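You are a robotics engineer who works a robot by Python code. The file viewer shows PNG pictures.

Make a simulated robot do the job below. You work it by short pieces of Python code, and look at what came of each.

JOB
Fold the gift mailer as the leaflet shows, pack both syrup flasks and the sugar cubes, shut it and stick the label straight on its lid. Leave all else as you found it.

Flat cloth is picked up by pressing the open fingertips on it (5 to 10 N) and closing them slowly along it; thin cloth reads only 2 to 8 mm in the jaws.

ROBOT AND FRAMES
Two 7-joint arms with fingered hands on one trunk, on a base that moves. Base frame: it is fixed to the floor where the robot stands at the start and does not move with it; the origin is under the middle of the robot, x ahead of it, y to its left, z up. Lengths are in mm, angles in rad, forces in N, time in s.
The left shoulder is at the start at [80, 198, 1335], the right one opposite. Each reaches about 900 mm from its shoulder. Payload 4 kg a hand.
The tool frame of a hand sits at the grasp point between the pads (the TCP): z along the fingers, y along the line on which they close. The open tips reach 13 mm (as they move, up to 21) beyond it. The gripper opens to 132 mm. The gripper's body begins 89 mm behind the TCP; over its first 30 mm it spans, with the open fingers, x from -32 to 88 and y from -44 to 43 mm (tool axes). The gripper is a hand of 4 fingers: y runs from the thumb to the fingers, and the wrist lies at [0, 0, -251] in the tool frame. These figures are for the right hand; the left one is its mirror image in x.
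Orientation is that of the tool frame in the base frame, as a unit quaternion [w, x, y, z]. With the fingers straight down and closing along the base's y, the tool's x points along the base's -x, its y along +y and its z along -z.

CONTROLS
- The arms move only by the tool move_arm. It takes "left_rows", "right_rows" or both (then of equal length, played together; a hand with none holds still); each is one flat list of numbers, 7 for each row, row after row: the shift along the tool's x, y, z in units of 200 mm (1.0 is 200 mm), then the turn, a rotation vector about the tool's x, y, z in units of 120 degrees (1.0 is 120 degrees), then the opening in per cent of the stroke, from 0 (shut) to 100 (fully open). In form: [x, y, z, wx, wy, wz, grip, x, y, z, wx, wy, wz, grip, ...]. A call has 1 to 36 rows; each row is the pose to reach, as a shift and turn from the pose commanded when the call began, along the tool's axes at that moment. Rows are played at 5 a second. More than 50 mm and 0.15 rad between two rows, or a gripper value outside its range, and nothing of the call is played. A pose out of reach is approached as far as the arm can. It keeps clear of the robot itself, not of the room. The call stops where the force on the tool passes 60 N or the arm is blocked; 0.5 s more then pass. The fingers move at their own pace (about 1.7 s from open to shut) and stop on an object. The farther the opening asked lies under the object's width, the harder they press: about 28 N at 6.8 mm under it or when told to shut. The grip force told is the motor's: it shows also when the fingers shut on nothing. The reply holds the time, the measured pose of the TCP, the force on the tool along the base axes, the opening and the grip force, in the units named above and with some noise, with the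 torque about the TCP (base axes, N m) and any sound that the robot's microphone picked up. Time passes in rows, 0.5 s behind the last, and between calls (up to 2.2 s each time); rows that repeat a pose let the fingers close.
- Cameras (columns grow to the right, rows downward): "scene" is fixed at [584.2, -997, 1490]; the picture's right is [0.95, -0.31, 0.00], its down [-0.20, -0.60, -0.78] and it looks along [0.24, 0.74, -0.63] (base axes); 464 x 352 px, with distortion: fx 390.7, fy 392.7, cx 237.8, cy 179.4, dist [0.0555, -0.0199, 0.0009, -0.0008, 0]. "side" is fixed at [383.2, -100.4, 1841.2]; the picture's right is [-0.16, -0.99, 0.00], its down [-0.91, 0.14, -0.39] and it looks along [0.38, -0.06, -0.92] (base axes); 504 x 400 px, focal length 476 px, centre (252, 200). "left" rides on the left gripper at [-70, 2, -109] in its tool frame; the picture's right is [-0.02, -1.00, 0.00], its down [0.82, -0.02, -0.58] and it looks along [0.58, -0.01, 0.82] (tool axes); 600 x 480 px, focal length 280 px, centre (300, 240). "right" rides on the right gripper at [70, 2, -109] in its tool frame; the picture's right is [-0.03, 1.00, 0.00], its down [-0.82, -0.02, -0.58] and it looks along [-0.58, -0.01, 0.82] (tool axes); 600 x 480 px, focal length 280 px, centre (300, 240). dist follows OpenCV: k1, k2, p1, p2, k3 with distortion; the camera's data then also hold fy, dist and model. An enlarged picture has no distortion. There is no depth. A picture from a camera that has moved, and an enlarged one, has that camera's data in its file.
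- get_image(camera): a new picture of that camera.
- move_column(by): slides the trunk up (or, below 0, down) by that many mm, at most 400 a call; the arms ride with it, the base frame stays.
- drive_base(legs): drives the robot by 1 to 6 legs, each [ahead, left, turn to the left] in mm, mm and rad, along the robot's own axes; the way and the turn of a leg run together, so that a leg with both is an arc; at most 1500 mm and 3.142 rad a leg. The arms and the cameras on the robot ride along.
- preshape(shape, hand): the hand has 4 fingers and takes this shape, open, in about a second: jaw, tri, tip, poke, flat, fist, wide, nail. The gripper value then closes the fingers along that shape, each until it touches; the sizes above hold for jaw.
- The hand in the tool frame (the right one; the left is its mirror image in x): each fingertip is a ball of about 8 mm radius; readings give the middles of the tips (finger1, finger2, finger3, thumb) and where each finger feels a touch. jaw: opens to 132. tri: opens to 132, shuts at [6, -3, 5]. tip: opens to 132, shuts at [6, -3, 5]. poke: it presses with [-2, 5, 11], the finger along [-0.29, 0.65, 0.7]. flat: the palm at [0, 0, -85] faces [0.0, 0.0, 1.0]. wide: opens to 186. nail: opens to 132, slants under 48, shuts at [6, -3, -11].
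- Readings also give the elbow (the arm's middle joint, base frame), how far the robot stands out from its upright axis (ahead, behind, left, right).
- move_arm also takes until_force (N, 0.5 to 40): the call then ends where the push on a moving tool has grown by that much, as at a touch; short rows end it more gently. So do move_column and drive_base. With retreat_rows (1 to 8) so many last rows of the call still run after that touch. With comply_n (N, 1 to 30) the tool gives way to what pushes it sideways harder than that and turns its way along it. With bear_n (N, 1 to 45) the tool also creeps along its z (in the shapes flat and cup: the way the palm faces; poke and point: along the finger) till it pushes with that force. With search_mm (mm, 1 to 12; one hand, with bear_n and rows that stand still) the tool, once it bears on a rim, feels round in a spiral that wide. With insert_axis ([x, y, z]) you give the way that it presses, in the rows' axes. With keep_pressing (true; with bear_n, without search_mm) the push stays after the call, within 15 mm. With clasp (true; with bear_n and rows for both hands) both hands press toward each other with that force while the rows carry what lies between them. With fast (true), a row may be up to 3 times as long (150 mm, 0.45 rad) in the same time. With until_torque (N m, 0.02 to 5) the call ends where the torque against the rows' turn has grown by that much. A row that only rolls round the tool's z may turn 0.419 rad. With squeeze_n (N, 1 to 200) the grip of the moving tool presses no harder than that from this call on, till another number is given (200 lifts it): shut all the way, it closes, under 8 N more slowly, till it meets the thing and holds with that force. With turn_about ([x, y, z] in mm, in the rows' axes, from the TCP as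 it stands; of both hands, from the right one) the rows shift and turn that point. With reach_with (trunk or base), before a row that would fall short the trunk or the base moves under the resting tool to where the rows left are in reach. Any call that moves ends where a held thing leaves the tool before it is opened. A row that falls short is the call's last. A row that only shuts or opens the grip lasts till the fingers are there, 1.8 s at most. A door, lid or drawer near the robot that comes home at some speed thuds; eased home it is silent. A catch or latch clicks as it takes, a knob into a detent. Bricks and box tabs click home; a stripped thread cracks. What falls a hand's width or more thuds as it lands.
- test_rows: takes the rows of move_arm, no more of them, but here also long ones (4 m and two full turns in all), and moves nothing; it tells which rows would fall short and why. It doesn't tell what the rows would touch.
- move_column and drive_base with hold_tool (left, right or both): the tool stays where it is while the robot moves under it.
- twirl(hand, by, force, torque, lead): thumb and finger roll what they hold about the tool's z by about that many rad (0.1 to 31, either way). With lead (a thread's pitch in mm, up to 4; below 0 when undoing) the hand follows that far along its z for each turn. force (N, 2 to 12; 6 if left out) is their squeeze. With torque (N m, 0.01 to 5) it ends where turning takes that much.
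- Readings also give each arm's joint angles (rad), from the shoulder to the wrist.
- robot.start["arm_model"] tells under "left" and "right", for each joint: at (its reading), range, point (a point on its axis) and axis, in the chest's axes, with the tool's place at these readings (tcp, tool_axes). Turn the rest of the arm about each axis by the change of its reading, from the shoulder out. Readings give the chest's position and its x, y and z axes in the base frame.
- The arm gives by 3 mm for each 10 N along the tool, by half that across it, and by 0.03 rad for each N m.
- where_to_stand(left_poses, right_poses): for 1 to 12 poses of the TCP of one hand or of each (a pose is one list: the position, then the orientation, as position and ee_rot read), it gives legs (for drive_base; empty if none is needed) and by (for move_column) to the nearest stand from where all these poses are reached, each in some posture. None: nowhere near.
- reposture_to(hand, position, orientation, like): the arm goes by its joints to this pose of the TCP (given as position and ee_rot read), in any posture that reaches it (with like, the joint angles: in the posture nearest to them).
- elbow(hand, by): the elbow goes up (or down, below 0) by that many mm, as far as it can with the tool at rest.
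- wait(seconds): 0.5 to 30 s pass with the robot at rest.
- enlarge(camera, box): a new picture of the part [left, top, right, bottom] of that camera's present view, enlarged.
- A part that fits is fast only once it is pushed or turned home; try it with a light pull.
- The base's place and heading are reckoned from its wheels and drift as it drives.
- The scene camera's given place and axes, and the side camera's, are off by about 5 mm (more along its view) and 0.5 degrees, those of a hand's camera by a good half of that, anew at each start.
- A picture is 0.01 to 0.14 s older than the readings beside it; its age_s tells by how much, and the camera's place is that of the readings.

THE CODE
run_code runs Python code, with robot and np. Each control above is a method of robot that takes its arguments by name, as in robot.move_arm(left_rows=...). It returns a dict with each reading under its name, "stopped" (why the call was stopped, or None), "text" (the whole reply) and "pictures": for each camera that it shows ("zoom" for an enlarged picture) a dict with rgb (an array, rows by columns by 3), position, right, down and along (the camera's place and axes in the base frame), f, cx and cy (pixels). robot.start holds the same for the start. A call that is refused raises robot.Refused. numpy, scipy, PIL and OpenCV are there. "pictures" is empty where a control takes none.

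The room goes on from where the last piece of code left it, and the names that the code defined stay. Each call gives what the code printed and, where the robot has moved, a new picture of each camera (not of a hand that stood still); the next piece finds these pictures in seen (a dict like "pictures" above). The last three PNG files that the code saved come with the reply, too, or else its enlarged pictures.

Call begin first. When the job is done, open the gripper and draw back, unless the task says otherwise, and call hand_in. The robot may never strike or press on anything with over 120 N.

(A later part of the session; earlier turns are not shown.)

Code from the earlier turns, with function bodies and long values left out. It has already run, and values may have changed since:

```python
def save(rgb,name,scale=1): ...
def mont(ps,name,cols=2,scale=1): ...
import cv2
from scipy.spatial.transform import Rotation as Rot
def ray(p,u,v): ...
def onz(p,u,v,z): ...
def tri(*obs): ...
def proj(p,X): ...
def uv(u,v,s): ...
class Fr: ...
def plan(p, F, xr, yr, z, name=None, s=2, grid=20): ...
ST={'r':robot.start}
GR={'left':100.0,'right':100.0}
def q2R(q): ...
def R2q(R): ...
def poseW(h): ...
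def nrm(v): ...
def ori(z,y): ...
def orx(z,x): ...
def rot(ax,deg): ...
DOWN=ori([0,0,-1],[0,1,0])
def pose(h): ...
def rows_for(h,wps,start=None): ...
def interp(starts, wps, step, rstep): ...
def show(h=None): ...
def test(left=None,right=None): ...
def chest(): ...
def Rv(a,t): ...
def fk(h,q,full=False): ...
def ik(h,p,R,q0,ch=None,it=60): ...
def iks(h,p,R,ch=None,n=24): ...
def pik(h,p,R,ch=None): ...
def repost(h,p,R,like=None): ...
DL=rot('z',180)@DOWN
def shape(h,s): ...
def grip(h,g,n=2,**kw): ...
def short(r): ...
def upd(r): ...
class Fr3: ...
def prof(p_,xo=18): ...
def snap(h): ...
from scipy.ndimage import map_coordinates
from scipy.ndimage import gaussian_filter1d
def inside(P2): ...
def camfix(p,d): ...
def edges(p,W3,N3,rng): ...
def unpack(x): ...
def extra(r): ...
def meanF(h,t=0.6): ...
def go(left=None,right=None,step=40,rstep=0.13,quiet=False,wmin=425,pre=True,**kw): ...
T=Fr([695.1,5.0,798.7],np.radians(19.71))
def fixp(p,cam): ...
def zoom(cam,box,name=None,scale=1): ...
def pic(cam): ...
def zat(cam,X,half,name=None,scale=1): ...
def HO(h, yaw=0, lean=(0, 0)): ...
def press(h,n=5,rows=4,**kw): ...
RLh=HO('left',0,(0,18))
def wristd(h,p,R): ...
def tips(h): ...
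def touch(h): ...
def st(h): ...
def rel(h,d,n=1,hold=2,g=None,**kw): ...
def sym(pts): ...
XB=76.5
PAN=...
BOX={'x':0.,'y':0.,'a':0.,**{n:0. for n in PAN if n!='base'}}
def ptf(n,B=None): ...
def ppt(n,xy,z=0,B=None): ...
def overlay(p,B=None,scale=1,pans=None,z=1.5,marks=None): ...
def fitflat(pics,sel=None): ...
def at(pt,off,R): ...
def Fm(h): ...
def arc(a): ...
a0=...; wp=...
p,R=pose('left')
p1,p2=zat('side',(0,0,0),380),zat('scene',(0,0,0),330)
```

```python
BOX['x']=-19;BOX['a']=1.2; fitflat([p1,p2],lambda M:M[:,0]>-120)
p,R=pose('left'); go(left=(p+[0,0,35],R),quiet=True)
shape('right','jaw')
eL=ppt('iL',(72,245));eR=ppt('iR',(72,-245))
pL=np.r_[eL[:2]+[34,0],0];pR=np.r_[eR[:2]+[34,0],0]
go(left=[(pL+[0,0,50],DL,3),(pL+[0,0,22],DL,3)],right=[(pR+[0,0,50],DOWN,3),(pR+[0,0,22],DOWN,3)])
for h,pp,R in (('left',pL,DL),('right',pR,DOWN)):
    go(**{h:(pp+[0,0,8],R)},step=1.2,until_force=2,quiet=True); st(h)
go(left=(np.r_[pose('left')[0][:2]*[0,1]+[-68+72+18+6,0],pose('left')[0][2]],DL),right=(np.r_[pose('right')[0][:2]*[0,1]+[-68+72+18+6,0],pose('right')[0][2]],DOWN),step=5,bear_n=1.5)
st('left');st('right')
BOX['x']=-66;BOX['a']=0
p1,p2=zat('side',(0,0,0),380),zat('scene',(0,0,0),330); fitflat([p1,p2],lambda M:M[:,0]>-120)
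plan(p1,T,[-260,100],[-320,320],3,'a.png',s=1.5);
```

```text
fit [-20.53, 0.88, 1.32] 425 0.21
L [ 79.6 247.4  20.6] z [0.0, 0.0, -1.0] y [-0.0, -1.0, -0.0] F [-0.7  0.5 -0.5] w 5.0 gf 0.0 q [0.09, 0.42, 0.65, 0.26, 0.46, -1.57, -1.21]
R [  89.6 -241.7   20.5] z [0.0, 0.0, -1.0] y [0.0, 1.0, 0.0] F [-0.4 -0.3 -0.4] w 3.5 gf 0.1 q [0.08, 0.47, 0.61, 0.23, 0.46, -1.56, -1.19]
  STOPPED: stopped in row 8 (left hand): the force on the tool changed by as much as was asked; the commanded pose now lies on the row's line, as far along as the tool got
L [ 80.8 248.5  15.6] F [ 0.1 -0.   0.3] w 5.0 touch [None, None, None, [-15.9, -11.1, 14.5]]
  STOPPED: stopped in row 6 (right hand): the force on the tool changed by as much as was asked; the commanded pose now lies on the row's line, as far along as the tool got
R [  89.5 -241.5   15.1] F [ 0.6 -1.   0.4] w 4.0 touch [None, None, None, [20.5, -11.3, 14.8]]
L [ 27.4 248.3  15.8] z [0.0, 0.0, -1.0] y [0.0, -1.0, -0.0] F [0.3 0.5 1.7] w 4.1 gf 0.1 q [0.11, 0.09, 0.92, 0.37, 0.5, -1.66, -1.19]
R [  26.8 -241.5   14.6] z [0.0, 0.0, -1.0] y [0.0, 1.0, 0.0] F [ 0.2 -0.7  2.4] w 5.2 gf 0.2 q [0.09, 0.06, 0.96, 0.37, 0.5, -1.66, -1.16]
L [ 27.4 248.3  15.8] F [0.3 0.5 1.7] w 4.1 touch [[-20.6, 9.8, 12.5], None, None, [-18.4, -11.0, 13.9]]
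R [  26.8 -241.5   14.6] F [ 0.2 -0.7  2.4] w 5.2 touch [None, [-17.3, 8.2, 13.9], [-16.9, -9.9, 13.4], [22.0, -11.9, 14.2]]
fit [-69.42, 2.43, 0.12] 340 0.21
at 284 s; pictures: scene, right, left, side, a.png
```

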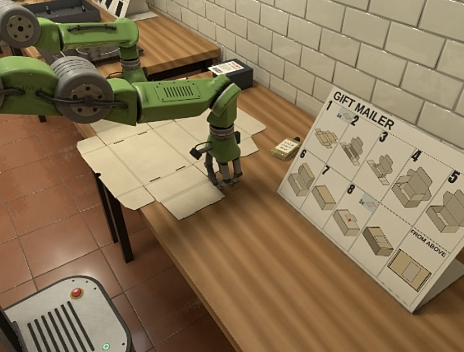

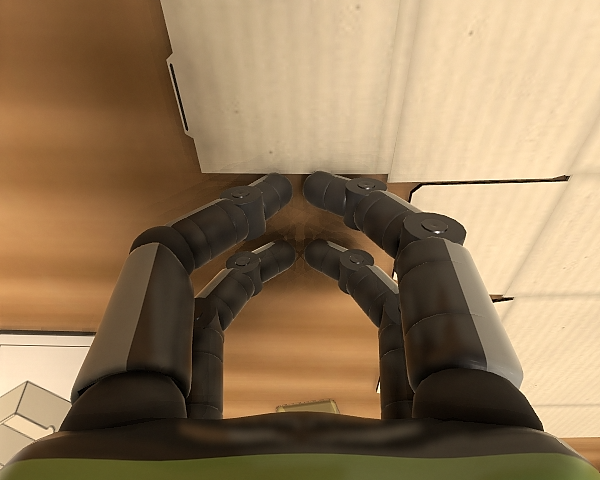

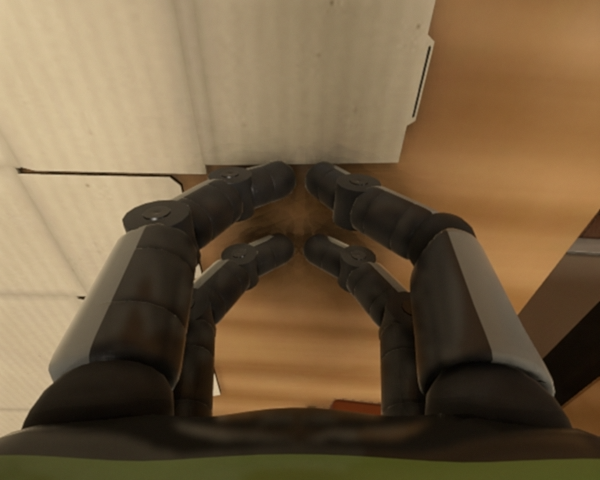

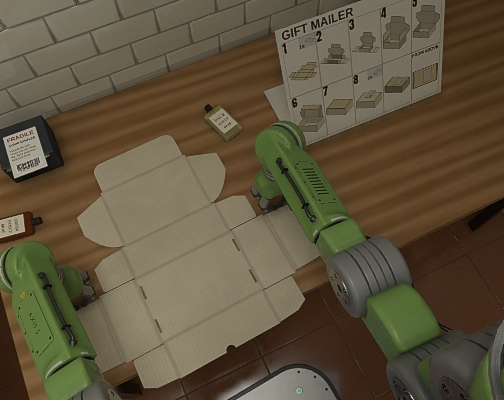

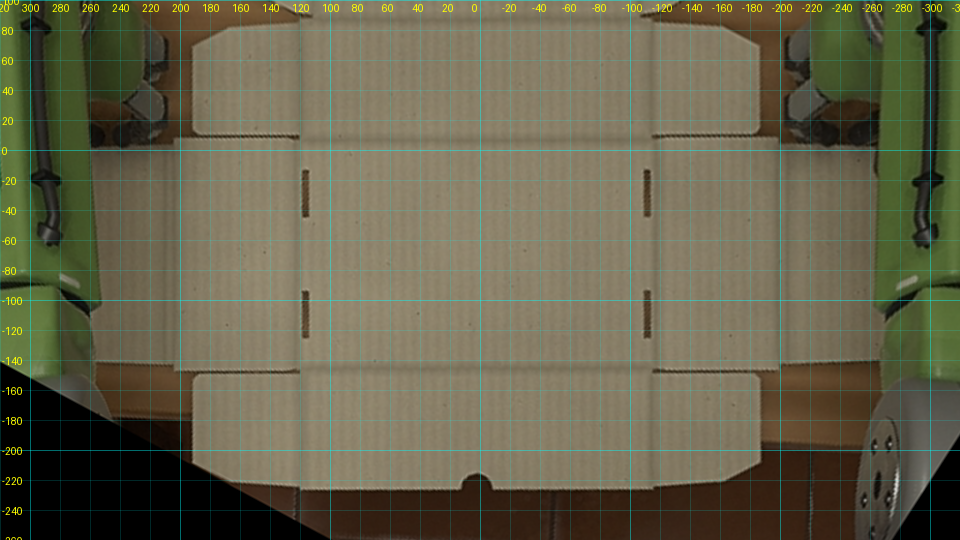

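```python
def bx(p): return rot('z',BOX['a'])@np.array(p,float)+[BOX['x'],BOX['y'],0]
def hold(h,xy,R,n=8,z0=45,g=None,zc=19):
    P_=bx((*xy,0))
    go(**{h:[(P_+[0,0,z0],R,g),(P_+[0,0,zc+5],R,g)]},quiet=True)
    go(**{h:(P_+[0,0,zc-8],R)},step=1.5,until_force=2.5,quiet=True)
    r=upd(robot.move_arm(**{h+'_rows':[0,0,0,0,0,0,GR[h]]*4},bear_n=n,keep_pressing=True)); extra(r); st(h)
go(left=(pose('left')[0]+[4,0,35],),right=(pose('right')[0]+[4,0,35],),quiet=True)
hold('left',(35,70),RLh,n=8,g=2)
shape('right','nail'); grip('right',36)
BALL=(0,31.5,-11)
def fpose(th,r=66,y=-50,lean=None):
    lam=max(0,30-th*0.5) if lean is None else lean
    R=HO('right',90+BOX['a'],(-lam,0)); B=dict(BOX,F=th)
    return at(ppt('F',(-XB-r,y),-9.6,B),BALL,R),R
p0,R0=fpose(-3)
go(right=[((-60,-130,70),HO('right',60,(-10,0))),(p0+[-30,0,50],R0),(p0+[-30,0,0],R0),(p0,R0)]); print(tips('right'))
for th in (20,45,70,90):
    cur=BOX['F']
    go(right=[fpose(t) for t in np.linspace(cur,th,6)[1:]],quiet=True); BOX['F']=th; print(th,meanF('right'),touch('right'))
mont([overlay(zat('scene',(-130,-20,40),200),scale=1.3),overlay(pic('right'))],'a.png',2)
```

```text
STOPPED: stopped in row 7 (left hand): the force on the tool changed by as much as was asked; the commanded pose now lies on the row's line, as far along as the tool got
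L [-35.8  70.1  20.6] F [-0.   1.8  5.6] w 3.8 touch [None, None, None, [-18.1, -9.7, 13.8]]
R [-178.8  -43.    -3.3] z [0.52, 0.0, -0.85] y [-0.85, -0.0, -0.52] F [-0.5  0.3 -0.3] w 48.2 gf 0.1 q [-0.87, -0.95, 1.07, 1.19, -0.18, -1.17, -1.74]
[[-210.5  -60.7  -10.3]
 [-210.5  -25.2   -9.8]
 [-158.2  -23.8   22. ]
 [-157.4  -60.9   22.9]]
20 [ 0.2 -0.4 -3.7] [[17.7, 30.5, -16.4], [-18.1, 29.4, -16.8], None, None]
45 [-3.9 -1.8 -2.9] [[18.3, 29.2, -15.9], [-19.1, 30.1, -15.2], None, None]
70 [-3.6 -2.3 -2.5] [[18.2, 26.1, -15.5], [-19.7, 27.2, -14.9], None, None]
90 [-3.9 -3.  -2.3] [None, [-19.2, 27.5, -13.1], None, None]
at 306 s; pictures: scene, right, left, side, a.png
```

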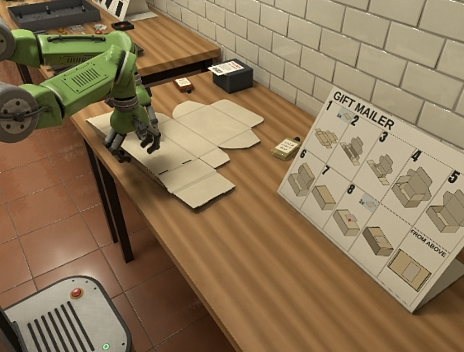

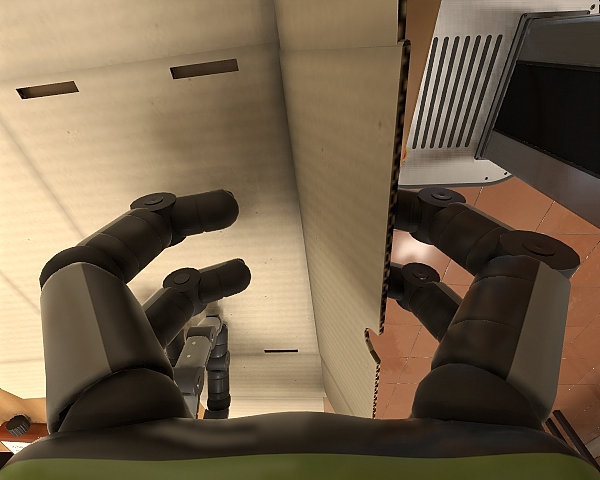

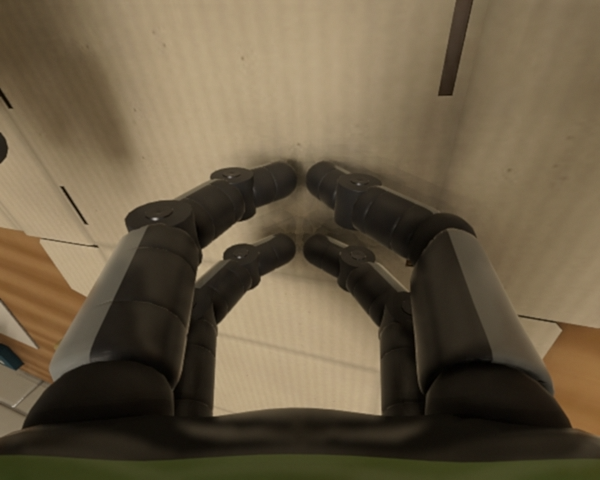

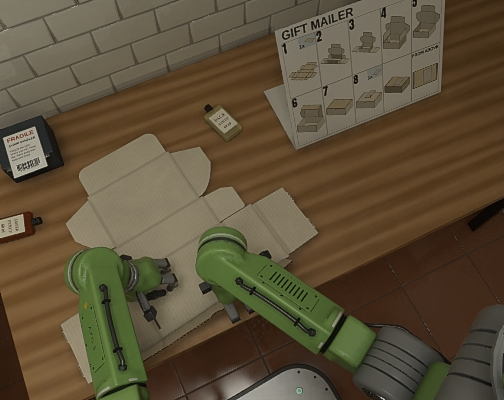

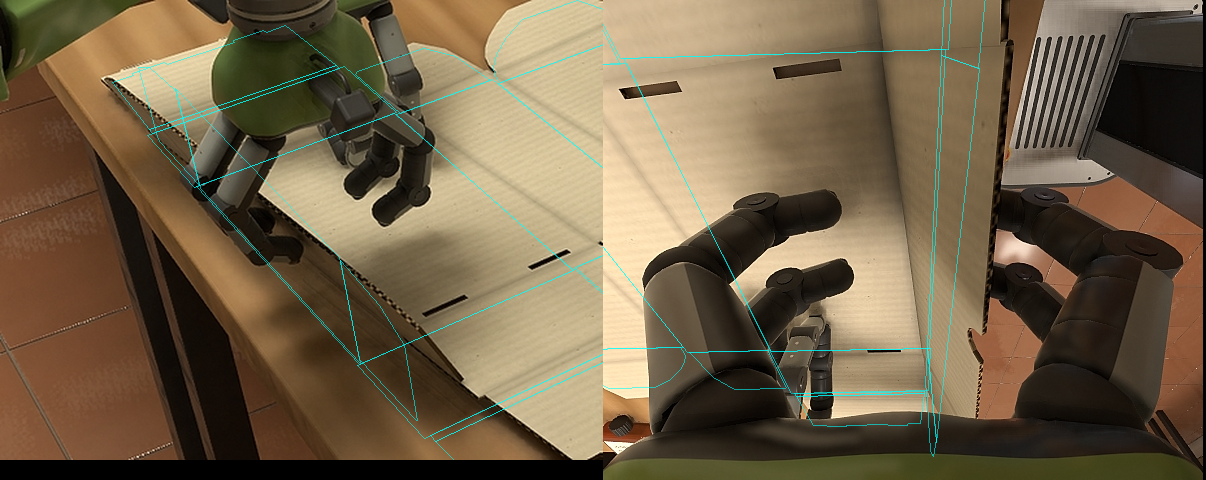

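```python
p,R=pose('right')
go(right=[(p+[-15,0,-8],R),(p+[-32,0,-25],rot('y',-10)@R)],step=8); st('right')
p,R=pose('right')
go(right=[(p+[-8,0,50],R),((-90,-230,130),HO('right',70,(0,0)))],wmin=400,quiet=True)
BOX.update(x=-55,y=0,a=9,F=40)
p1,p2=zat('side',(0,0,0),380),zat('scene',(0,0,0),330); fitflat([p1,p2],lambda M:M[:,0]>-70)
mont([overlay(p1,scale=1.3),overlay(zat('scene',(-110,-20,30),200),scale=1.3)],'a.png',2)
```

```text
R [-154.6  -46.9   30.4] z [0.16, -0.0, -0.99] y [-0.99, 0.01, -0.16] F [-0.4  0.5  0.5] w 48.5 gf 0.0 q [-0.56, -0.81, 1.28, 1.03, 0.39, -1.63, -2.06]
R [-154.6  -46.9   30.4] F [-0.4  0.5  0.5] w 48.5 touch None
Traceback (most recent call last):
  File "code34", line 5, in <module>
    go(right=[(p+[-8,0,50],R),((-90,-230,130),HO('right',70,(0,0)))],wmin=400,quiet=True)
    ~~^^^^^^^^^^^^^^^^^^^^^^^^^^^^^^^^^^^^^^^^^^^^^^^^^^^^^^^^^^^^^^^^^^^^^^^^^^^^^^^^^^^
  File "code20", line 14, in go
    if min(d)<min(wmin,d0-3): raise RuntimeError(f'{h} wrist too near {min(d):.0f}')
                              ^^^^^^^^^^^^^^^^^^^^^^^^^^^^^^^^^^^^^^^^^^^^^^^^^^^^^^
RuntimeError: right wrist too near 393
at 309 s; pictures: scene, right, left, side
```

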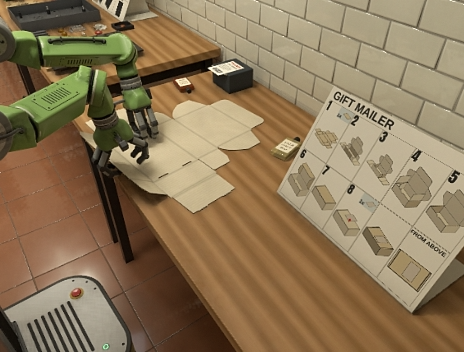

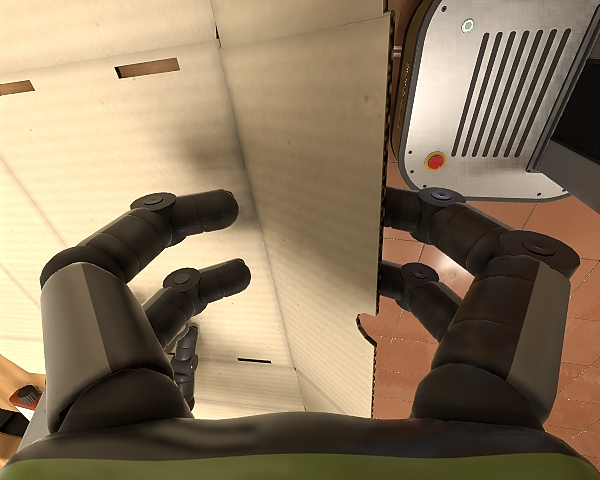

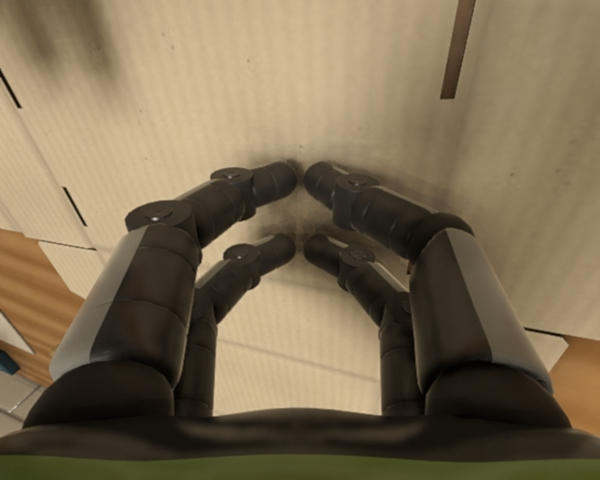

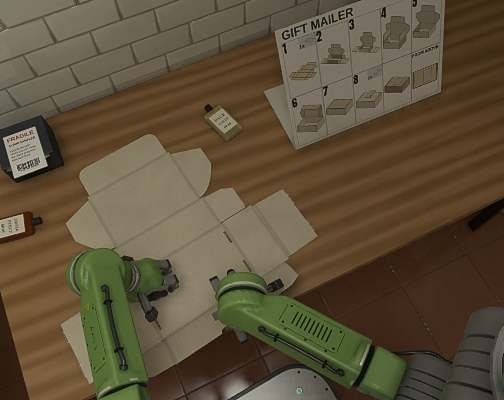

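```python
from matplotlib.path import Path as MPath
```

```text
Traceback (most recent call last):
  File "code35", line 2, in <module>
    from matplotlib.path import Path as MPath
ModuleNotFoundError: No module named 'matplotlib'
at 309 s; pictures: none, as the robot has not moved
```

```python
FJ={'jaw':{0:[(38,-36),(22,-5),(6,5)],10:[(43,-37),(31,-5),(14,5)],30:[(51,-40),(43,-7),(28,5)],50:[(55,-42),(53,-9),(41,5)],100:[(59,-44),(72,-13),(74,5)]},
'nail':{0:[(48,-39),(26,-12),(6,-11)],15:[(55,-42),(37,-13),(17,-11)],36:[(64,-48),(51,-15),(31.5,-11)],50:[(60,-44),(56,-11),(41,1)],100:[(59,-44),(72,-13),(74,5)]},
'wide':{0:[(38,-36),(22,-5),(6,5)],50:[(58,-43),(62,-11),(54,5)],70:[(59,-44),(72,-13),(74,5)],100:[(70,-55),(94,-29),(102,-12)]}}
def hspheres(h,g,shape_=None):
    sh=shape_ or ST['r'][h+'_shape']; tb=FJ.get(sh,FJ['jaw']); ks=sorted(tb); A=np.array([tb[k_] for k_ in ks],float)
    J=np.array([[np.interp(g,ks,A[:,i,j]) for j in range(2)] for i in range(3)]); ch=[(28,-93),*J]; out=[];nm=[]
    for sx in (18,-18):
        for sy in (1,-1):
            for i,(n_,r_) in enumerate(((7,10),(5,9.5),(4,8.3))):
                for t in np.linspace(0,1,n_+1)[1:]:
                    q=np.array(ch[i])*(1-t)+np.array(ch[i+1])*t; out.append((sx,sy*q[0],q[1],r_)); nm.append(('prox','mid','dist')[i]+('+' if sy>0 else '-'))
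    for x in (-18,0,18):
        for y in (-30,-10,10,30):
            for z in (-105,-125,-145): out.append((x,y,z,17)); nm.append('palm')
    for z,r_ in ((-175,38),(-200,40),(-225,48),(-251,55)): out.append((0,0,z,r_)); nm.append('wrist')
    for q in ((72,0,-113,17),(78,0,-122,14),(55,0,-132,10),(40,0,-135,10)): out.append(q); nm.append('cam')
    for z in (-115,-140): out.append((-40,0,z,18)); nm.append('back')
    out=np.array(out,float)
    if h=='left': out[:,0]*=-1
    return out,np.array(nm)
def polyd(P2,poly):
    poly=np.array(poly,float); a=poly; b=np.roll(poly,-1,0); ab=b-a
    t=np.clip(((P2[:,None]-a)*ab).sum(-1)/(ab*ab).sum(-1),0,1); d=np.linalg.norm(P2[:,None]-a-t[...,None]*ab,axis=-1).min(1)
    y=P2[:,1:2]; cr=((a[:,1]>y)!=(b[:,1]>y))&(P2[:,0:1]<a[:,0]+(y-a[:,1])*ab[:,0]/np.where(ab[:,1]==0,1e-9,ab[:,1]))
    return np.where(cr.sum(1)%2==1,0,d)
def hw(h,p,R,g=None,sh=None):
    s_,nm=hspheres(h,GR[h] if g is None else g,sh); return s_[:,:3]@R.T+p,s_[:,3],nm
def forearm(h,p,R):
    c,Rc=chest(); q,e,_=ik(h,p,R,ST['r'][h+'_joint angles'],it=15); pts=fk(h,q,True)[2]@Rc.T+c
    return np.array([pts[3]+(pts[5]-pts[3])*t for t in np.linspace(0,1,7)]),np.array([65,55,48,48,48,48,50.])
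def clear(h,p,R,g=None,B=None,sh=None,lim=8,other=True):
    X,r_,nm=hw(h,p,R,g,sh); out={}
    for n in PAN:
        Rp,t=ptf(n,B); L=(X-t)@Rp; d=np.hypot(polyd(L[:,:2],PAN[n][3]),L[:,2])-r_-1.5; i=d.argmin()
        if d[i]<lim: out[n]=(round(float(d[i])),str(nm[i]))
    m=X[:,0]+r_>-185+0.05*X[:,1]
    if m.any():
        d=np.where(m,X[:,2]-r_,1e3); i=d.argmin()
        if d[i]<lim: out['table']=(round(float(d[i])),str(nm[i]))
    if other is not False:
        o='left' if h=='right' else 'right'; po=pose(o) if other is True else other
        X2,r2,nm2=hw(o,*po); A,ra=forearm(h,p,R); A2,ra2=forearm(o,*po[:2])
        X=np.r_[X,A];r_=np.r_[r_,ra];nm=np.r_[nm,['arm']*7];X2=np.r_[X2,A2];r2=np.r_[r2,ra2];nm2=np.r_[nm2,['arm']*7]
        d=np.linalg.norm(X[:,None]-X2,axis=-1)-r_[:,None]-r2; i,j=np.unravel_index(d.argmin(),d.shape)
        if d[i,j]<30: out['other']=(round(float(d[i,j])),str(nm[i]),str(nm2[j]))
    return out
def chk(h,wps,B=None,sh=None,lim=5,other=True,start=None):
    wps=[wps] if isinstance(wps,tuple) else wps; cur=start or (*pose(h),GR[h]); bad=False
    for k_,w in enumerate(wps):
        seg=interp({h:cur},{h:[w]},12,0.1)[h]; worst={}
        for j,(p,R,g) in enumerate(seg):
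            for n,v in clear(h,p,R,g,B,sh,lim,other if (j%3==0 or j==len(seg)-1) else False).items():
                if n not in worst or v[0]<worst[n][0]: worst[n]=(*v,round((j+1)/len(seg),1))
        cur=seg[-1]; wd=min(wristd(h,p,R) for p,R,g in seg)
        if worst or wd<410: print('  seg',k_,worst,'wd',round(wd)); bad=True
    return not bad
def hinge_edges(n):
    return [(PAN[m][1],PAN[m][2]) for m in PAN if m!='base' and (m==n or PAN[m][0]==n)]
FREE={}
for n in PAN:
    poly=np.array(PAN[n][3],float); pts=[];nn=[]
    for a,b in zip(poly,np.roll(poly,-1,0)):
        if any(all(abs(np.cross(np.r_[q-hp,0],ax)[2])<0.5 for q in (a,b)) for hp,ax in hinge_edges(n)): continue
        L=np.linalg.norm(b-a)
        for t in np.arange(2,L-1,4)/L: pts.append(a+(b-a)*t); nn.append((b-a)/L)
    FREE[n]=(np.array(pts),np.array(nn))
def gradimg(p,sig=1.2):
    key='g%.1f'%sig
    if key not in p:
        g=cv2.GaussianBlur(np.log(np.asarray(p['rgb']).astype(np.float32)[...,2]+20),(0,0),sig); p[key]=(cv2.Sobel(g,cv2.CV_32F,1,0)/8,cv2.Sobel(g,cv2.CV_32F,0,1)/8)
    return p[key]
def escore(pics,pans,B,sig=1.2):
    s_=0
    for n in pans:
        pts,tg=FREE[n]
        if not len(pts): continue
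        X=T.w(ppt(n,pts,0,B)); X2=T.w(ppt(n,pts+tg,0,B))
        for p in pics:
            gx,gy=gradimg(p,sig); q=proj(p,X); t=proj(p,X2)-q; t/=np.linalg.norm(t,axis=1)[:,None]+1e-9; fr=(X-p['position'])@p['along']>20
            v=np.abs(map_coordinates(gx,[q[:,1],q[:,0]],order=1)*t[:,1]-map_coordinates(gy,[q[:,1],q[:,0]],order=1)*t[:,0])
            s_+=(np.minimum(v,0.08)*fr).sum()
    return s_
def fitang(pics,n,pans=None,rng=25,sig=1.8):
    A=BOX[n]+np.arange(-rng,rng+.1,0.5); sc=gaussian_filter1d(np.array([escore(pics,pans or [n],dict(BOX,**{n:a}),sig) for a in A]),1.5); BOX[n]=float(A[sc.argmax()]); print(n,BOX[n],'q',round(sc.max()/np.median(sc),1),end='; ')
BOX.update(x=-55,y=0,a=9,F=40)
p1,p2=zat('side',(0,0,0),380),zat('scene',(0,0,0),330); fitflat([p1,p2],lambda M:M[:,0]>-70)
p3=pic('right'); fitang([p1,p2,p3],'F',['F','eFL','eFR'])
print(clear('right',*pose('right')),clear('left',*pose('left')))
mont([overlay(p1,scale=1.3),overlay(p3)],'a.png',2)
```

```text
fit [-53.6, 6.27, 5.17] 373 0.22
F 39.0 q 2.4; {'F': (1, 'dist+')} {'base': (3, 'dist-'), 'table': (6, 'dist-')}
at 309 s; pictures: a.png
```

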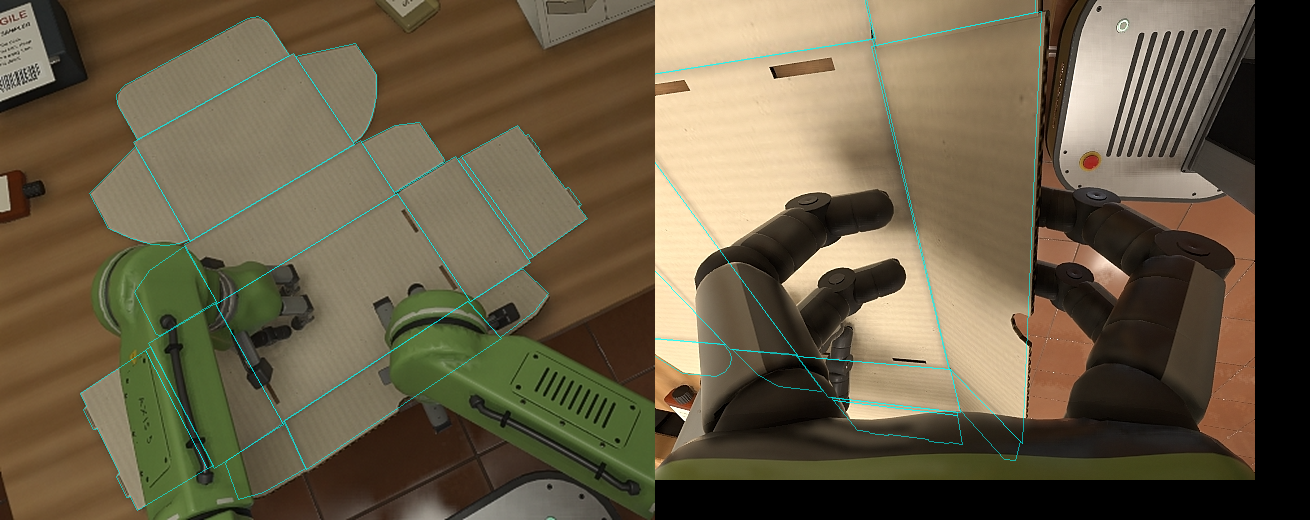

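```python
RL2=HO('left',-90+BOX['a'],(0,9))
p,R=pose('left')
w=[(p+[0,0,30],R,2),(bx((60,68,55)),RL2,100),(bx((60,68,24)),RL2,100)]
chk('left',w)
go(left=w[:2],quiet=True); grip('left',100)
hold('left',(60,68),RL2,n=22,z0=30)
w=[fpose(t,y=-45) for t in (42,55,70,85,100,112,122)]
for t,x_ in zip((42,55,70,85,100,112,122),w): print(t,clear('right',*x_,B=dict(BOX,F=t)))
```

```text
seg 2 {'B': (4, 'dist-', 1.0)} wd 574
  STOPPED: stopped in row 5 (left hand): the force on the tool changed by as much as was asked; the commanded pose now lies on the row's line, as far along as the tool got
L [ 3.4 79.7 17.2] F [-2.6  1.9 13.4] w 131.7 touch [[-22.0, 81.2, 10.2], None, None, [-22.6, -80.1, 10.4]]
42 {'F': (0, 'dist+')}
55 {'F': (0, 'dist+')}
70 {'F': (0, 'dist+')}
85 {'F': (0, 'dist+')}
100 {'F': (0, 'dist+')}
112 {'F': (0, 'dist+')}
122 {'F': (0, 'dist+')}
at 317 s; pictures: scene, left, side
```

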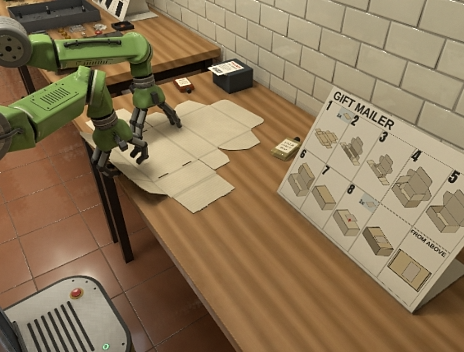

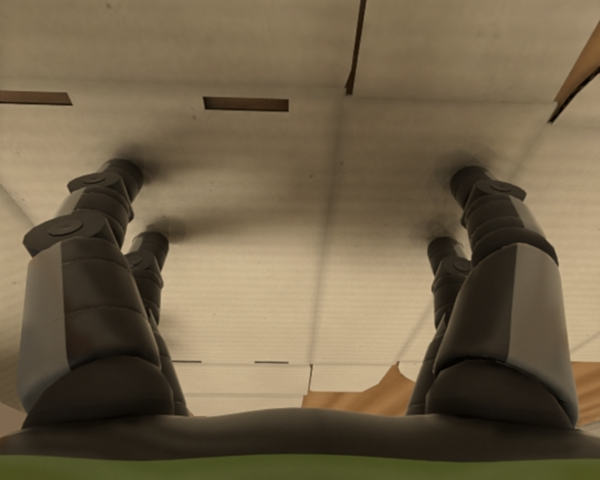

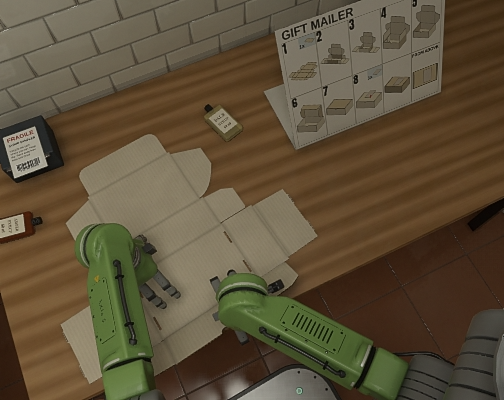

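```python
print(meanF('left',1.5)); st('left')
go(right=fpose(40,y=-45),step=8,quiet=True); cur=40
for th in (65,90,110,122):
    go(right=[fpose(t,y=-45) for t in np.linspace(cur,th,6)[1:]],quiet=True); cur=th; BOX['F']=th; print(th,meanF('right'),touch('right'),Fm('left'))
p3=pic('right'); p2=zat('scene',(-90,-20,40),200); fitang([p2,p3],'F',['F','eFL','eFR'])
ims=[overlay(p2,scale=1.3),overlay(p3)]
for th in (110,100,90,80):
    go(right=[fpose(th,y=-45)],step=6,quiet=True); print(th,meanF('right'),touch('right'))
BOX['F']=90
p1,p2=zat('side',(0,0,0),380),zat('scene',(0,0,0),330); fitflat([p1,p2],lambda M:M[:,0]>-70)
p3=pic('right'); p2=zat('scene',(-90,-20,40),200); fitang([p1,p2,p3],'F',['F','eFL','eFR'])
mont(ims+[overlay(p2,scale=1.3),overlay(p3)],'a.png',2)
```

```text
[-3.1  3.1 21.6]
L [ 2.7 78.8 16.7] F [-3.1  3.1 21.6] w 130.9 touch [[-21.7, 80.9, 9.8], None, None, [-22.5, -81.0, 10.3]]
65 [-2.7 -1.5 -1.5] [[17.6, 26.0, -14.0], [-18.1, 25.5, -14.4], None, None] [-3.2  2.4 21.6]
90 [-2.7 -1.1 -2.1] [[18.7, 24.2, -12.1], [-17.3, 24.8, -11.2], None, None] [-2.6  2.1 21.1]
110 [-3.9  0.1 -1.5] [[18.3, 24.7, -8.4], [-17.6, 25.1, -8.8], None, None] [-2.   1.7 22.2]
122 [-2.8 -1.5  3. ] [[16.3, 27.1, -2.4], [-20.6, 27.9, -2.3], None, None] [-2.1  1.7 21.9]
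F 123.0 q 2.0; 110 [-1.8  0.1  1.5] [None, [-17.7, 25.3, -8.1], None, None]
100 [-1.1 -0.7  0.6] [[18.4, 25.2, -10.0], [-18.1, 24.9, -10.5], None, None]
90 [-0.5  0.4 -0.2] None
80 [0.1 0.4 0.4] None
fit [-51.65, 5.16, 5.7] 364 0.22
F 84.0 q 2.0;
at 334 s; pictures: scene, right, side, a.png
```

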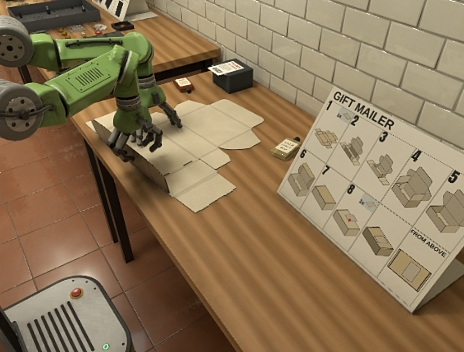

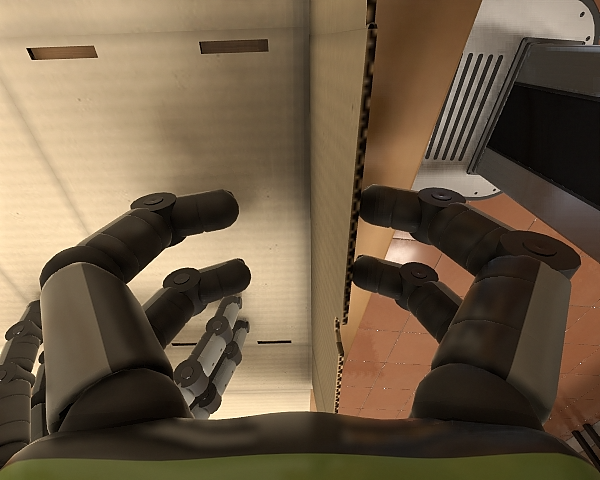

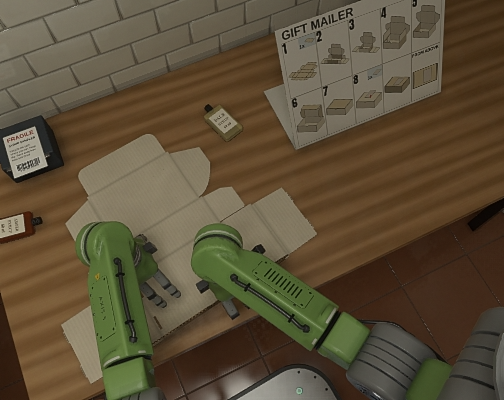

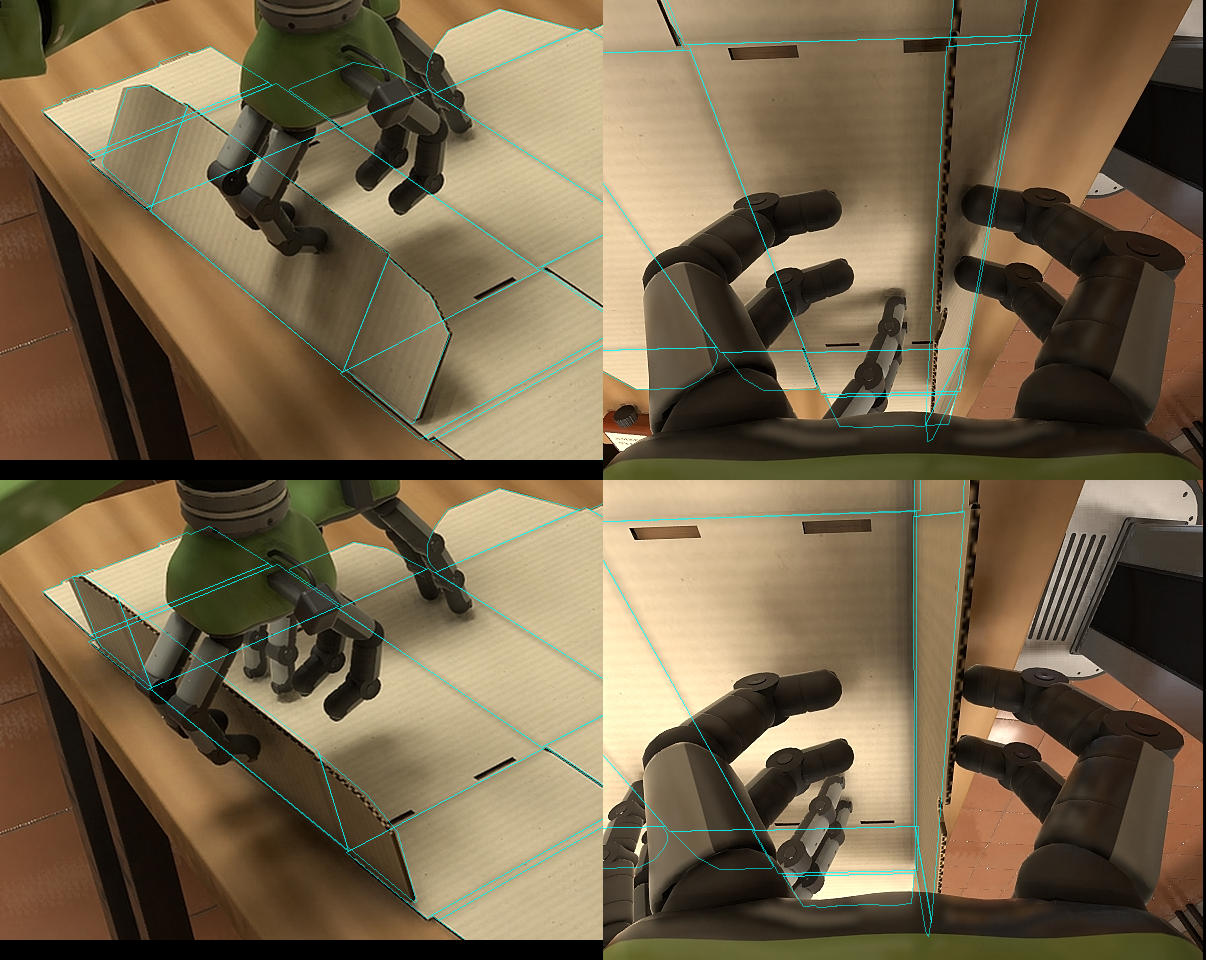

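```python
go(right=[fpose(t,y=-45) for t in (90,100,110,118,123,127)],quiet=True); print(meanF('right'))
go(right=[fpose(t,y=-45) for t in (118,108,98,88,80)],quiet=True)
p,R=pose('right'); go(right=(p+[3,0,40],R),quiet=True)
BOX['F']=88
p1,p2=zat('side',(0,0,0),380),zat('scene',(0,0,0),330); fitflat([p1,p2],lambda M:M[:,0]>-70)
p3=pic('right'); p2=zat('scene',(-90,-20,40),200)
for pp in ([p1],[p2],[p3]): fitang(pp,'F',['F','eFL','eFR'],rng=12)
mont([overlay(p2,scale=1.3),overlay(p3)],'a.png',2)
```

```text
[-4.2 -0.1  0.5]
fit [-51.52, 5.09, 5.73] 363 0.21
F 90.5 q 1.3; F 90.5 q 2.0; F 90.5 q 2.4;
at 339 s; pictures: scene, right, side, a.png
```

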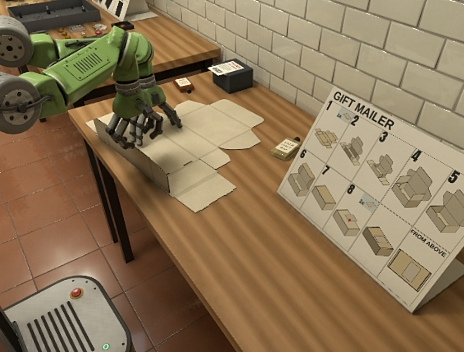

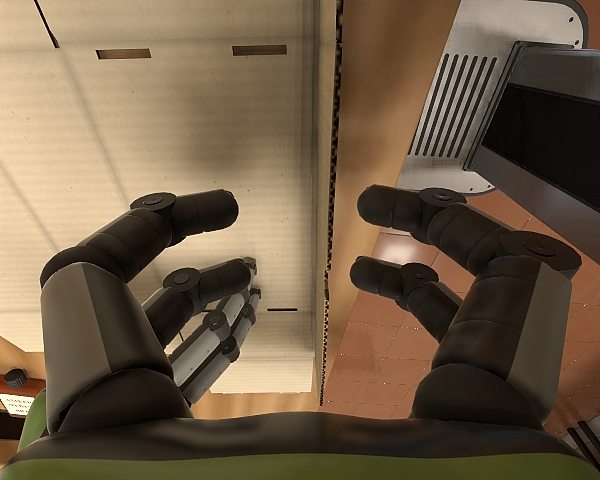

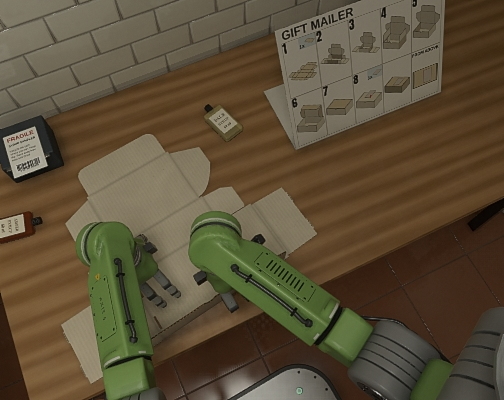

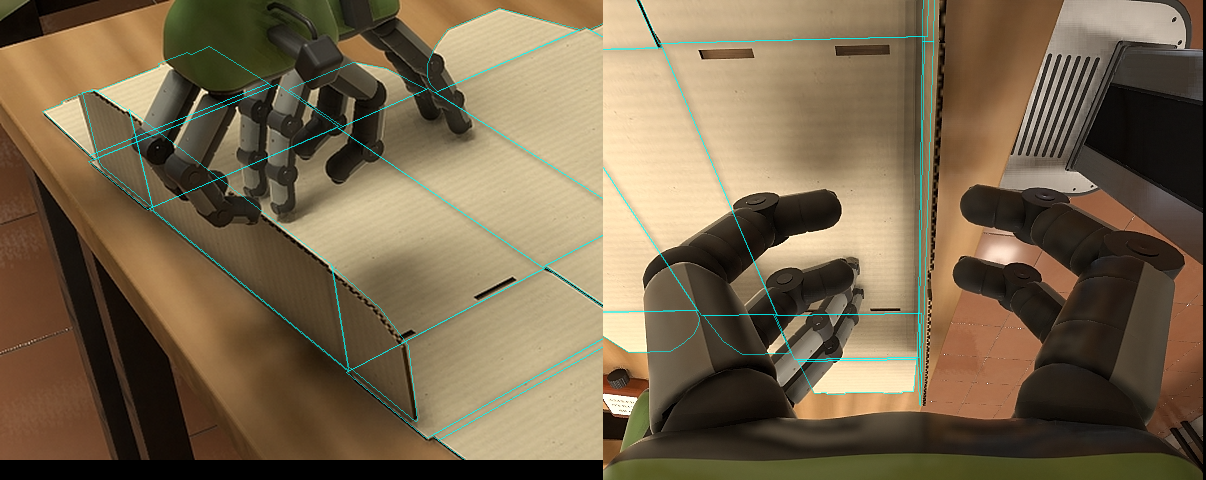

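```python
p,R=pose('right')
w=[(p+[25,-20,15],R),((20,-270,120),HO('right',60,(0,-10)))]
chk('right',w); go(right=w)
shape('right','jaw'); grip('right',22)
p,R=pose('left'); go(left=[(p+[0,0,25],R),(p+[0,0,100],R,20)],quiet=True)
r=upd(robot.move_column(by=-60)); print(chest()[0]); show()
def dirv(az,el): # pointing direction: azimuth from +X toward +Y, el below the horizon
    a,e=np.radians(az),np.radians(el); return np.array([np.cos(a)*np.cos(e),np.sin(a)*np.cos(e),-np.sin(e)])
RW=ori(dirv(55,45),[0,0,-1])
print(RW)
pik('right',(130,-165,25),RW); pik('right',(130,-165,25),ori(dirv(55,45),[0,0,1]))
pik('left',(-170,-40,65),HO('left',-90,(0,0)));pik('left',(-170,-40,65),HO('left',90,(0,0)));
```

```text
R [  22.1 -269.8  118.4] z [-0.0, 0.17, -0.98] y [-0.87, 0.49, 0.09] F [ 0.  -0.8  0.1] w 48.1 gf 0.0 q [0.24, -0.0, 1.19, 0.44, 0.86, -2.04, -2.15]
[-517.8   -5.8  526.5]
L [-0.7 79.5 45.8] z [0.01, -0.16, -0.99] y [-1.0, -0.09, 0.01] F [-0.6 -1.1  0.5] w 24.2 gf 0.0 q [-0.18, -0.14, 1.16, 0.65, 0.82, -2.0, -2.22]
R [  22.2 -268.2   57.2] z [-0.0, 0.17, -0.99] y [-0.87, 0.49, 0.09] F [ 0.2 -0.5  0.3] w 28.1 gf 0.0 q [0.24, -0.02, 1.2, 0.45, 0.85, -2.04, -2.15]
[[ 0.8 -0.4  0.4]
 [-0.6 -0.6  0.6]
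 [-0.  -0.7 -0.7]]
right (130, -165, 25) [([0.24, 0.19, 0.63, 0.64, 1.19, -1.45, 2.18], 0.6), ([0.24, 0.27, 0.37, 0.88, -2.83, 1.51, -1.77], 0.04)]
right (130, -165, 25) [([0.24, 0.2, 0.58, 0.7, 1.19, -1.46, -0.94], 0.66), ([0.24, 0.17, 0.71, 0.54, -2.77, 1.42, 1.34], 0.1)]
left (-170, -40, 65) [([-0.72, -0.5, 1.19, 1.15, 0.85, -2.32, -1.58], 0.47), ([-0.72, -0.39, 0.96, 1.34, 2.19, 2.46, -0.24], 0.4)]
left (-170, -40, 65) [([-0.72, -0.51, 1.21, 1.13, 0.84, -2.3, 1.55], 0.45), ([-0.72, -0.21, 0.62, 1.59, 2.02, 2.66, 2.73], 0.2)]
at 348 s; pictures: scene, right, left, side
```

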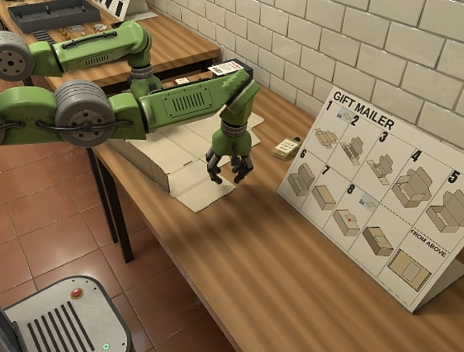

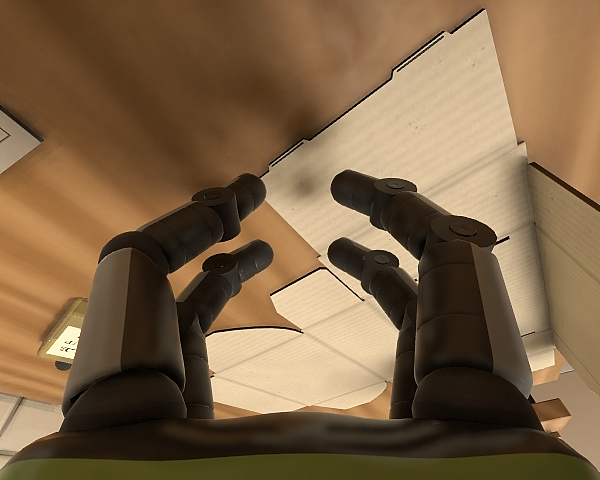

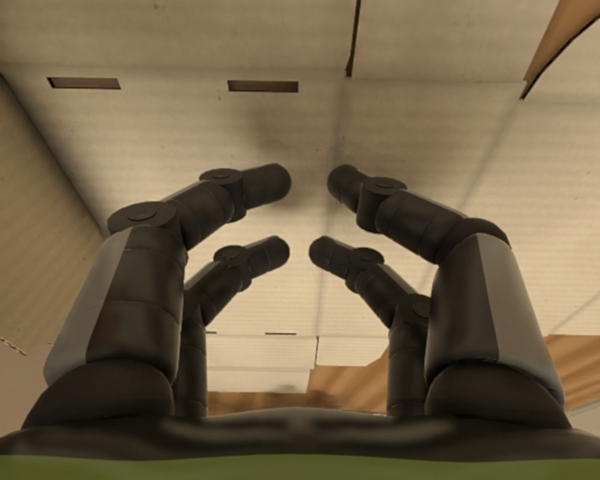

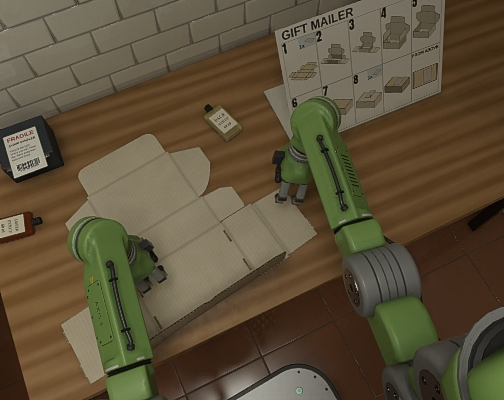

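```python
RP=HO('left',-90+BOX['a'])
pp=ppt('F',(-XB-65,-42))
p,R=pose('left')
w=[(p+[0,0,70],R,25),(pp+[0,0,48],RP,25),(pp,RP,25)]
chk('left',w); go(left=w)
r=grip('left',0,4,squeeze_n=14); st('left'); print(r['left_grip_force'])
p,R=pose('right')
w=[((30,-270,90),HO('right',0,(0,-10)),22),((70,-260,80),HO('right',-60,(-10,-20)),22),((90,-240,70),RW,22)]
chk('right',w); go(right=w)
```

```text
L [-119.5  -41.1   67.3] z [-0.01, 0.0, -1.0] y [-0.99, -0.1, 0.01] F [-0.4  0.1 -0.2] w 32.7 gf 0.0 q [-0.64, -0.42, 1.39, 0.76, 0.75, -2.16, -1.66]
L [-119.6  -41.2   67.6] F [-0.3  0.  -0.1] w 0.2 touch [[-18.2, 2.2, 4.8], [18.1, 2.2, 4.6], [17.9, -1.2, 3.5], [-17.9, -0.4, 4.8]]
14.3
Traceback (most recent call last):
  File "code41", line 10, in <module>
    chk('right',w); go(right=w)
                    ~~^^^^^^^^^
  File "code20", line 19, in go
    if 'fall short' in t: raise RuntimeError(f'n={len(idx)} '+t)
                          ^^^^^^^^^^^^^^^^^^^^^^^^^^^^^^^^^^^^^^
RuntimeError: n=30 right hand would fall short: row 21, 22, 23, 24, 25, 26, 27, 28, 29, 30 (row 21: joint 7 at its end (1 is at the shoulder); short by 1.0 mm and 2.025 rad; another posture of the arm reaches the last pose; with reach_with the robot looks for a place from which the rows are in reach)
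right fingertips at the last pose, as now bent (base frame): [[874.0, -207.0, 850.0], [840.0, -199.0, 851.0], [848.0, -169.0, 882.0], [882.0, -178.0, 882.0]]
at 352 s; pictures: scene, left, side
```

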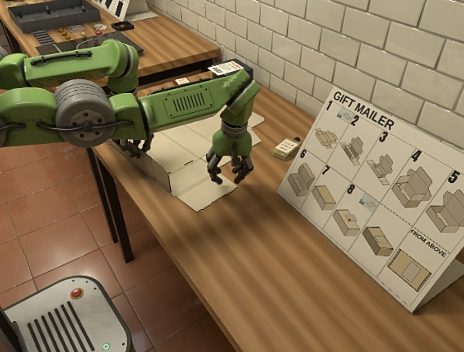

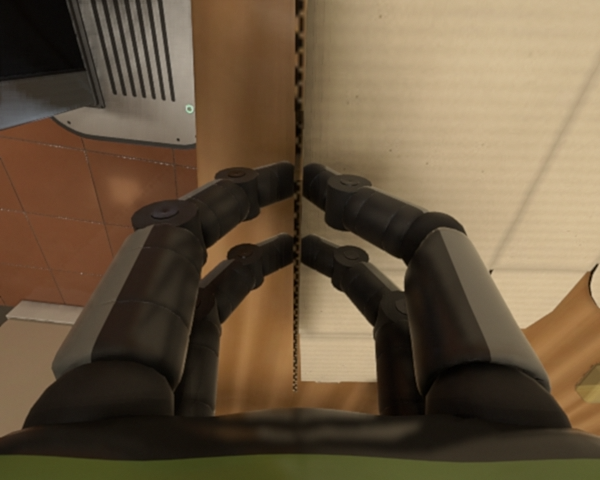

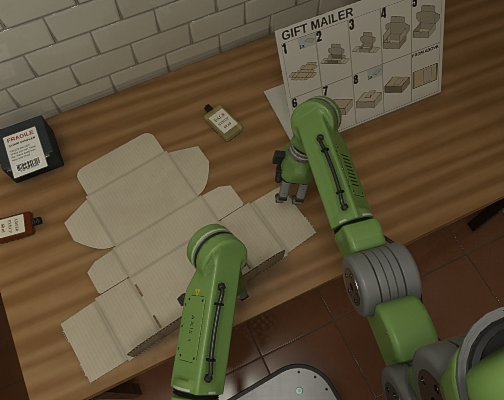

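```python
def via(h,p1_,R1,g=None,start=None):
    p0,R0=start or pose(h); p1_=np.array(p1_,float); z0,z1=R0[:,2],R1[:,2]; ax=np.cross(z0,z1); an=np.arctan2(np.linalg.norm(ax),z0@z1)
    sw=(lambda t: rot(ax,np.degrees(an)*t)) if an>1e-4 else (lambda t: np.eye(3))
    tau=Rot.from_matrix((sw(1)@R0).T@R1).as_rotvec()[2]; best=None
    for ta in (tau,tau-np.sign(tau)*2*np.pi):
        n=max(3,int(np.ceil(max(abs(ta),an)/0.38))); W=[(p0+(p1_-p0)*t,sw(t)@R0@rot('z',np.degrees(ta)*t),g) for t in np.linspace(0,1,n+1)[1:]]
        q=ST['r'][h+'_joint angles']; em=0
        for w in W: q,e,mg=ik(h,w[0],w[1],q,it=25); em=max(em,e)
        if em<3: return W
        if best is None or em<best[0]: best=(em,W)
    print('via: no clean way',best[0]); return best[1]
w=[((10,-270,90),None,22)]; go(right=w,quiet=True)
w=via('right',(50,-250,80),RW); chk('right',w); go(right=w)
# tip the blank: roll about the left wing line
p,R=pose('left'); piv=bx((0,200,0)); 
def rolled(a,yaw=0,d=(0,0,0)):
    Q=rot(rot('z',BOX['a'])@[-1,0,0],a); return (piv+Q@(p-piv)+d,rot('z',yaw)@Q@R)
go(left=[rolled(3),rolled(6,-2,(-10,0,0)),rolled(9,-5.7,(-25,0,0))],step=6,rstep=0.03); st('left')
mont([zat('scene',(120,-100,20),200),zat('side',(60,0,0),350)],'a.png',2,1.3)
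```

```text
Traceback (most recent call last):
  File "code42", line 14, in <module>
    w=via('right',(50,-250,80),RW); chk('right',w); go(right=w)
                                                    ~~^^^^^^^^^
  File "code20", line 19, in go
    if 'fall short' in t: raise RuntimeError(f'n={len(idx)} '+t)
                          ^^^^^^^^^^^^^^^^^^^^^^^^^^^^^^^^^^^^^^
RuntimeError: n=30 right hand would fall short: row 20, 21, 22, 23, 24, 25, 26, 27, 28, 29, 30 (row 20: joint 7 at its end (1 is at the shoulder); short by 1.0 mm and 1.955 rad; another posture of the arm reaches the last pose; with reach_with the robot looks for a place from which the rows are in reach)
right fingertips at the last pose, as now bent (base frame): [[840.0, -227.0, 859.0], [805.0, -218.0, 860.0], [814.0, -188.0, 891.0], [848.0, -198.0, 891.0]]
at 353 s; pictures: scene, right, side
```

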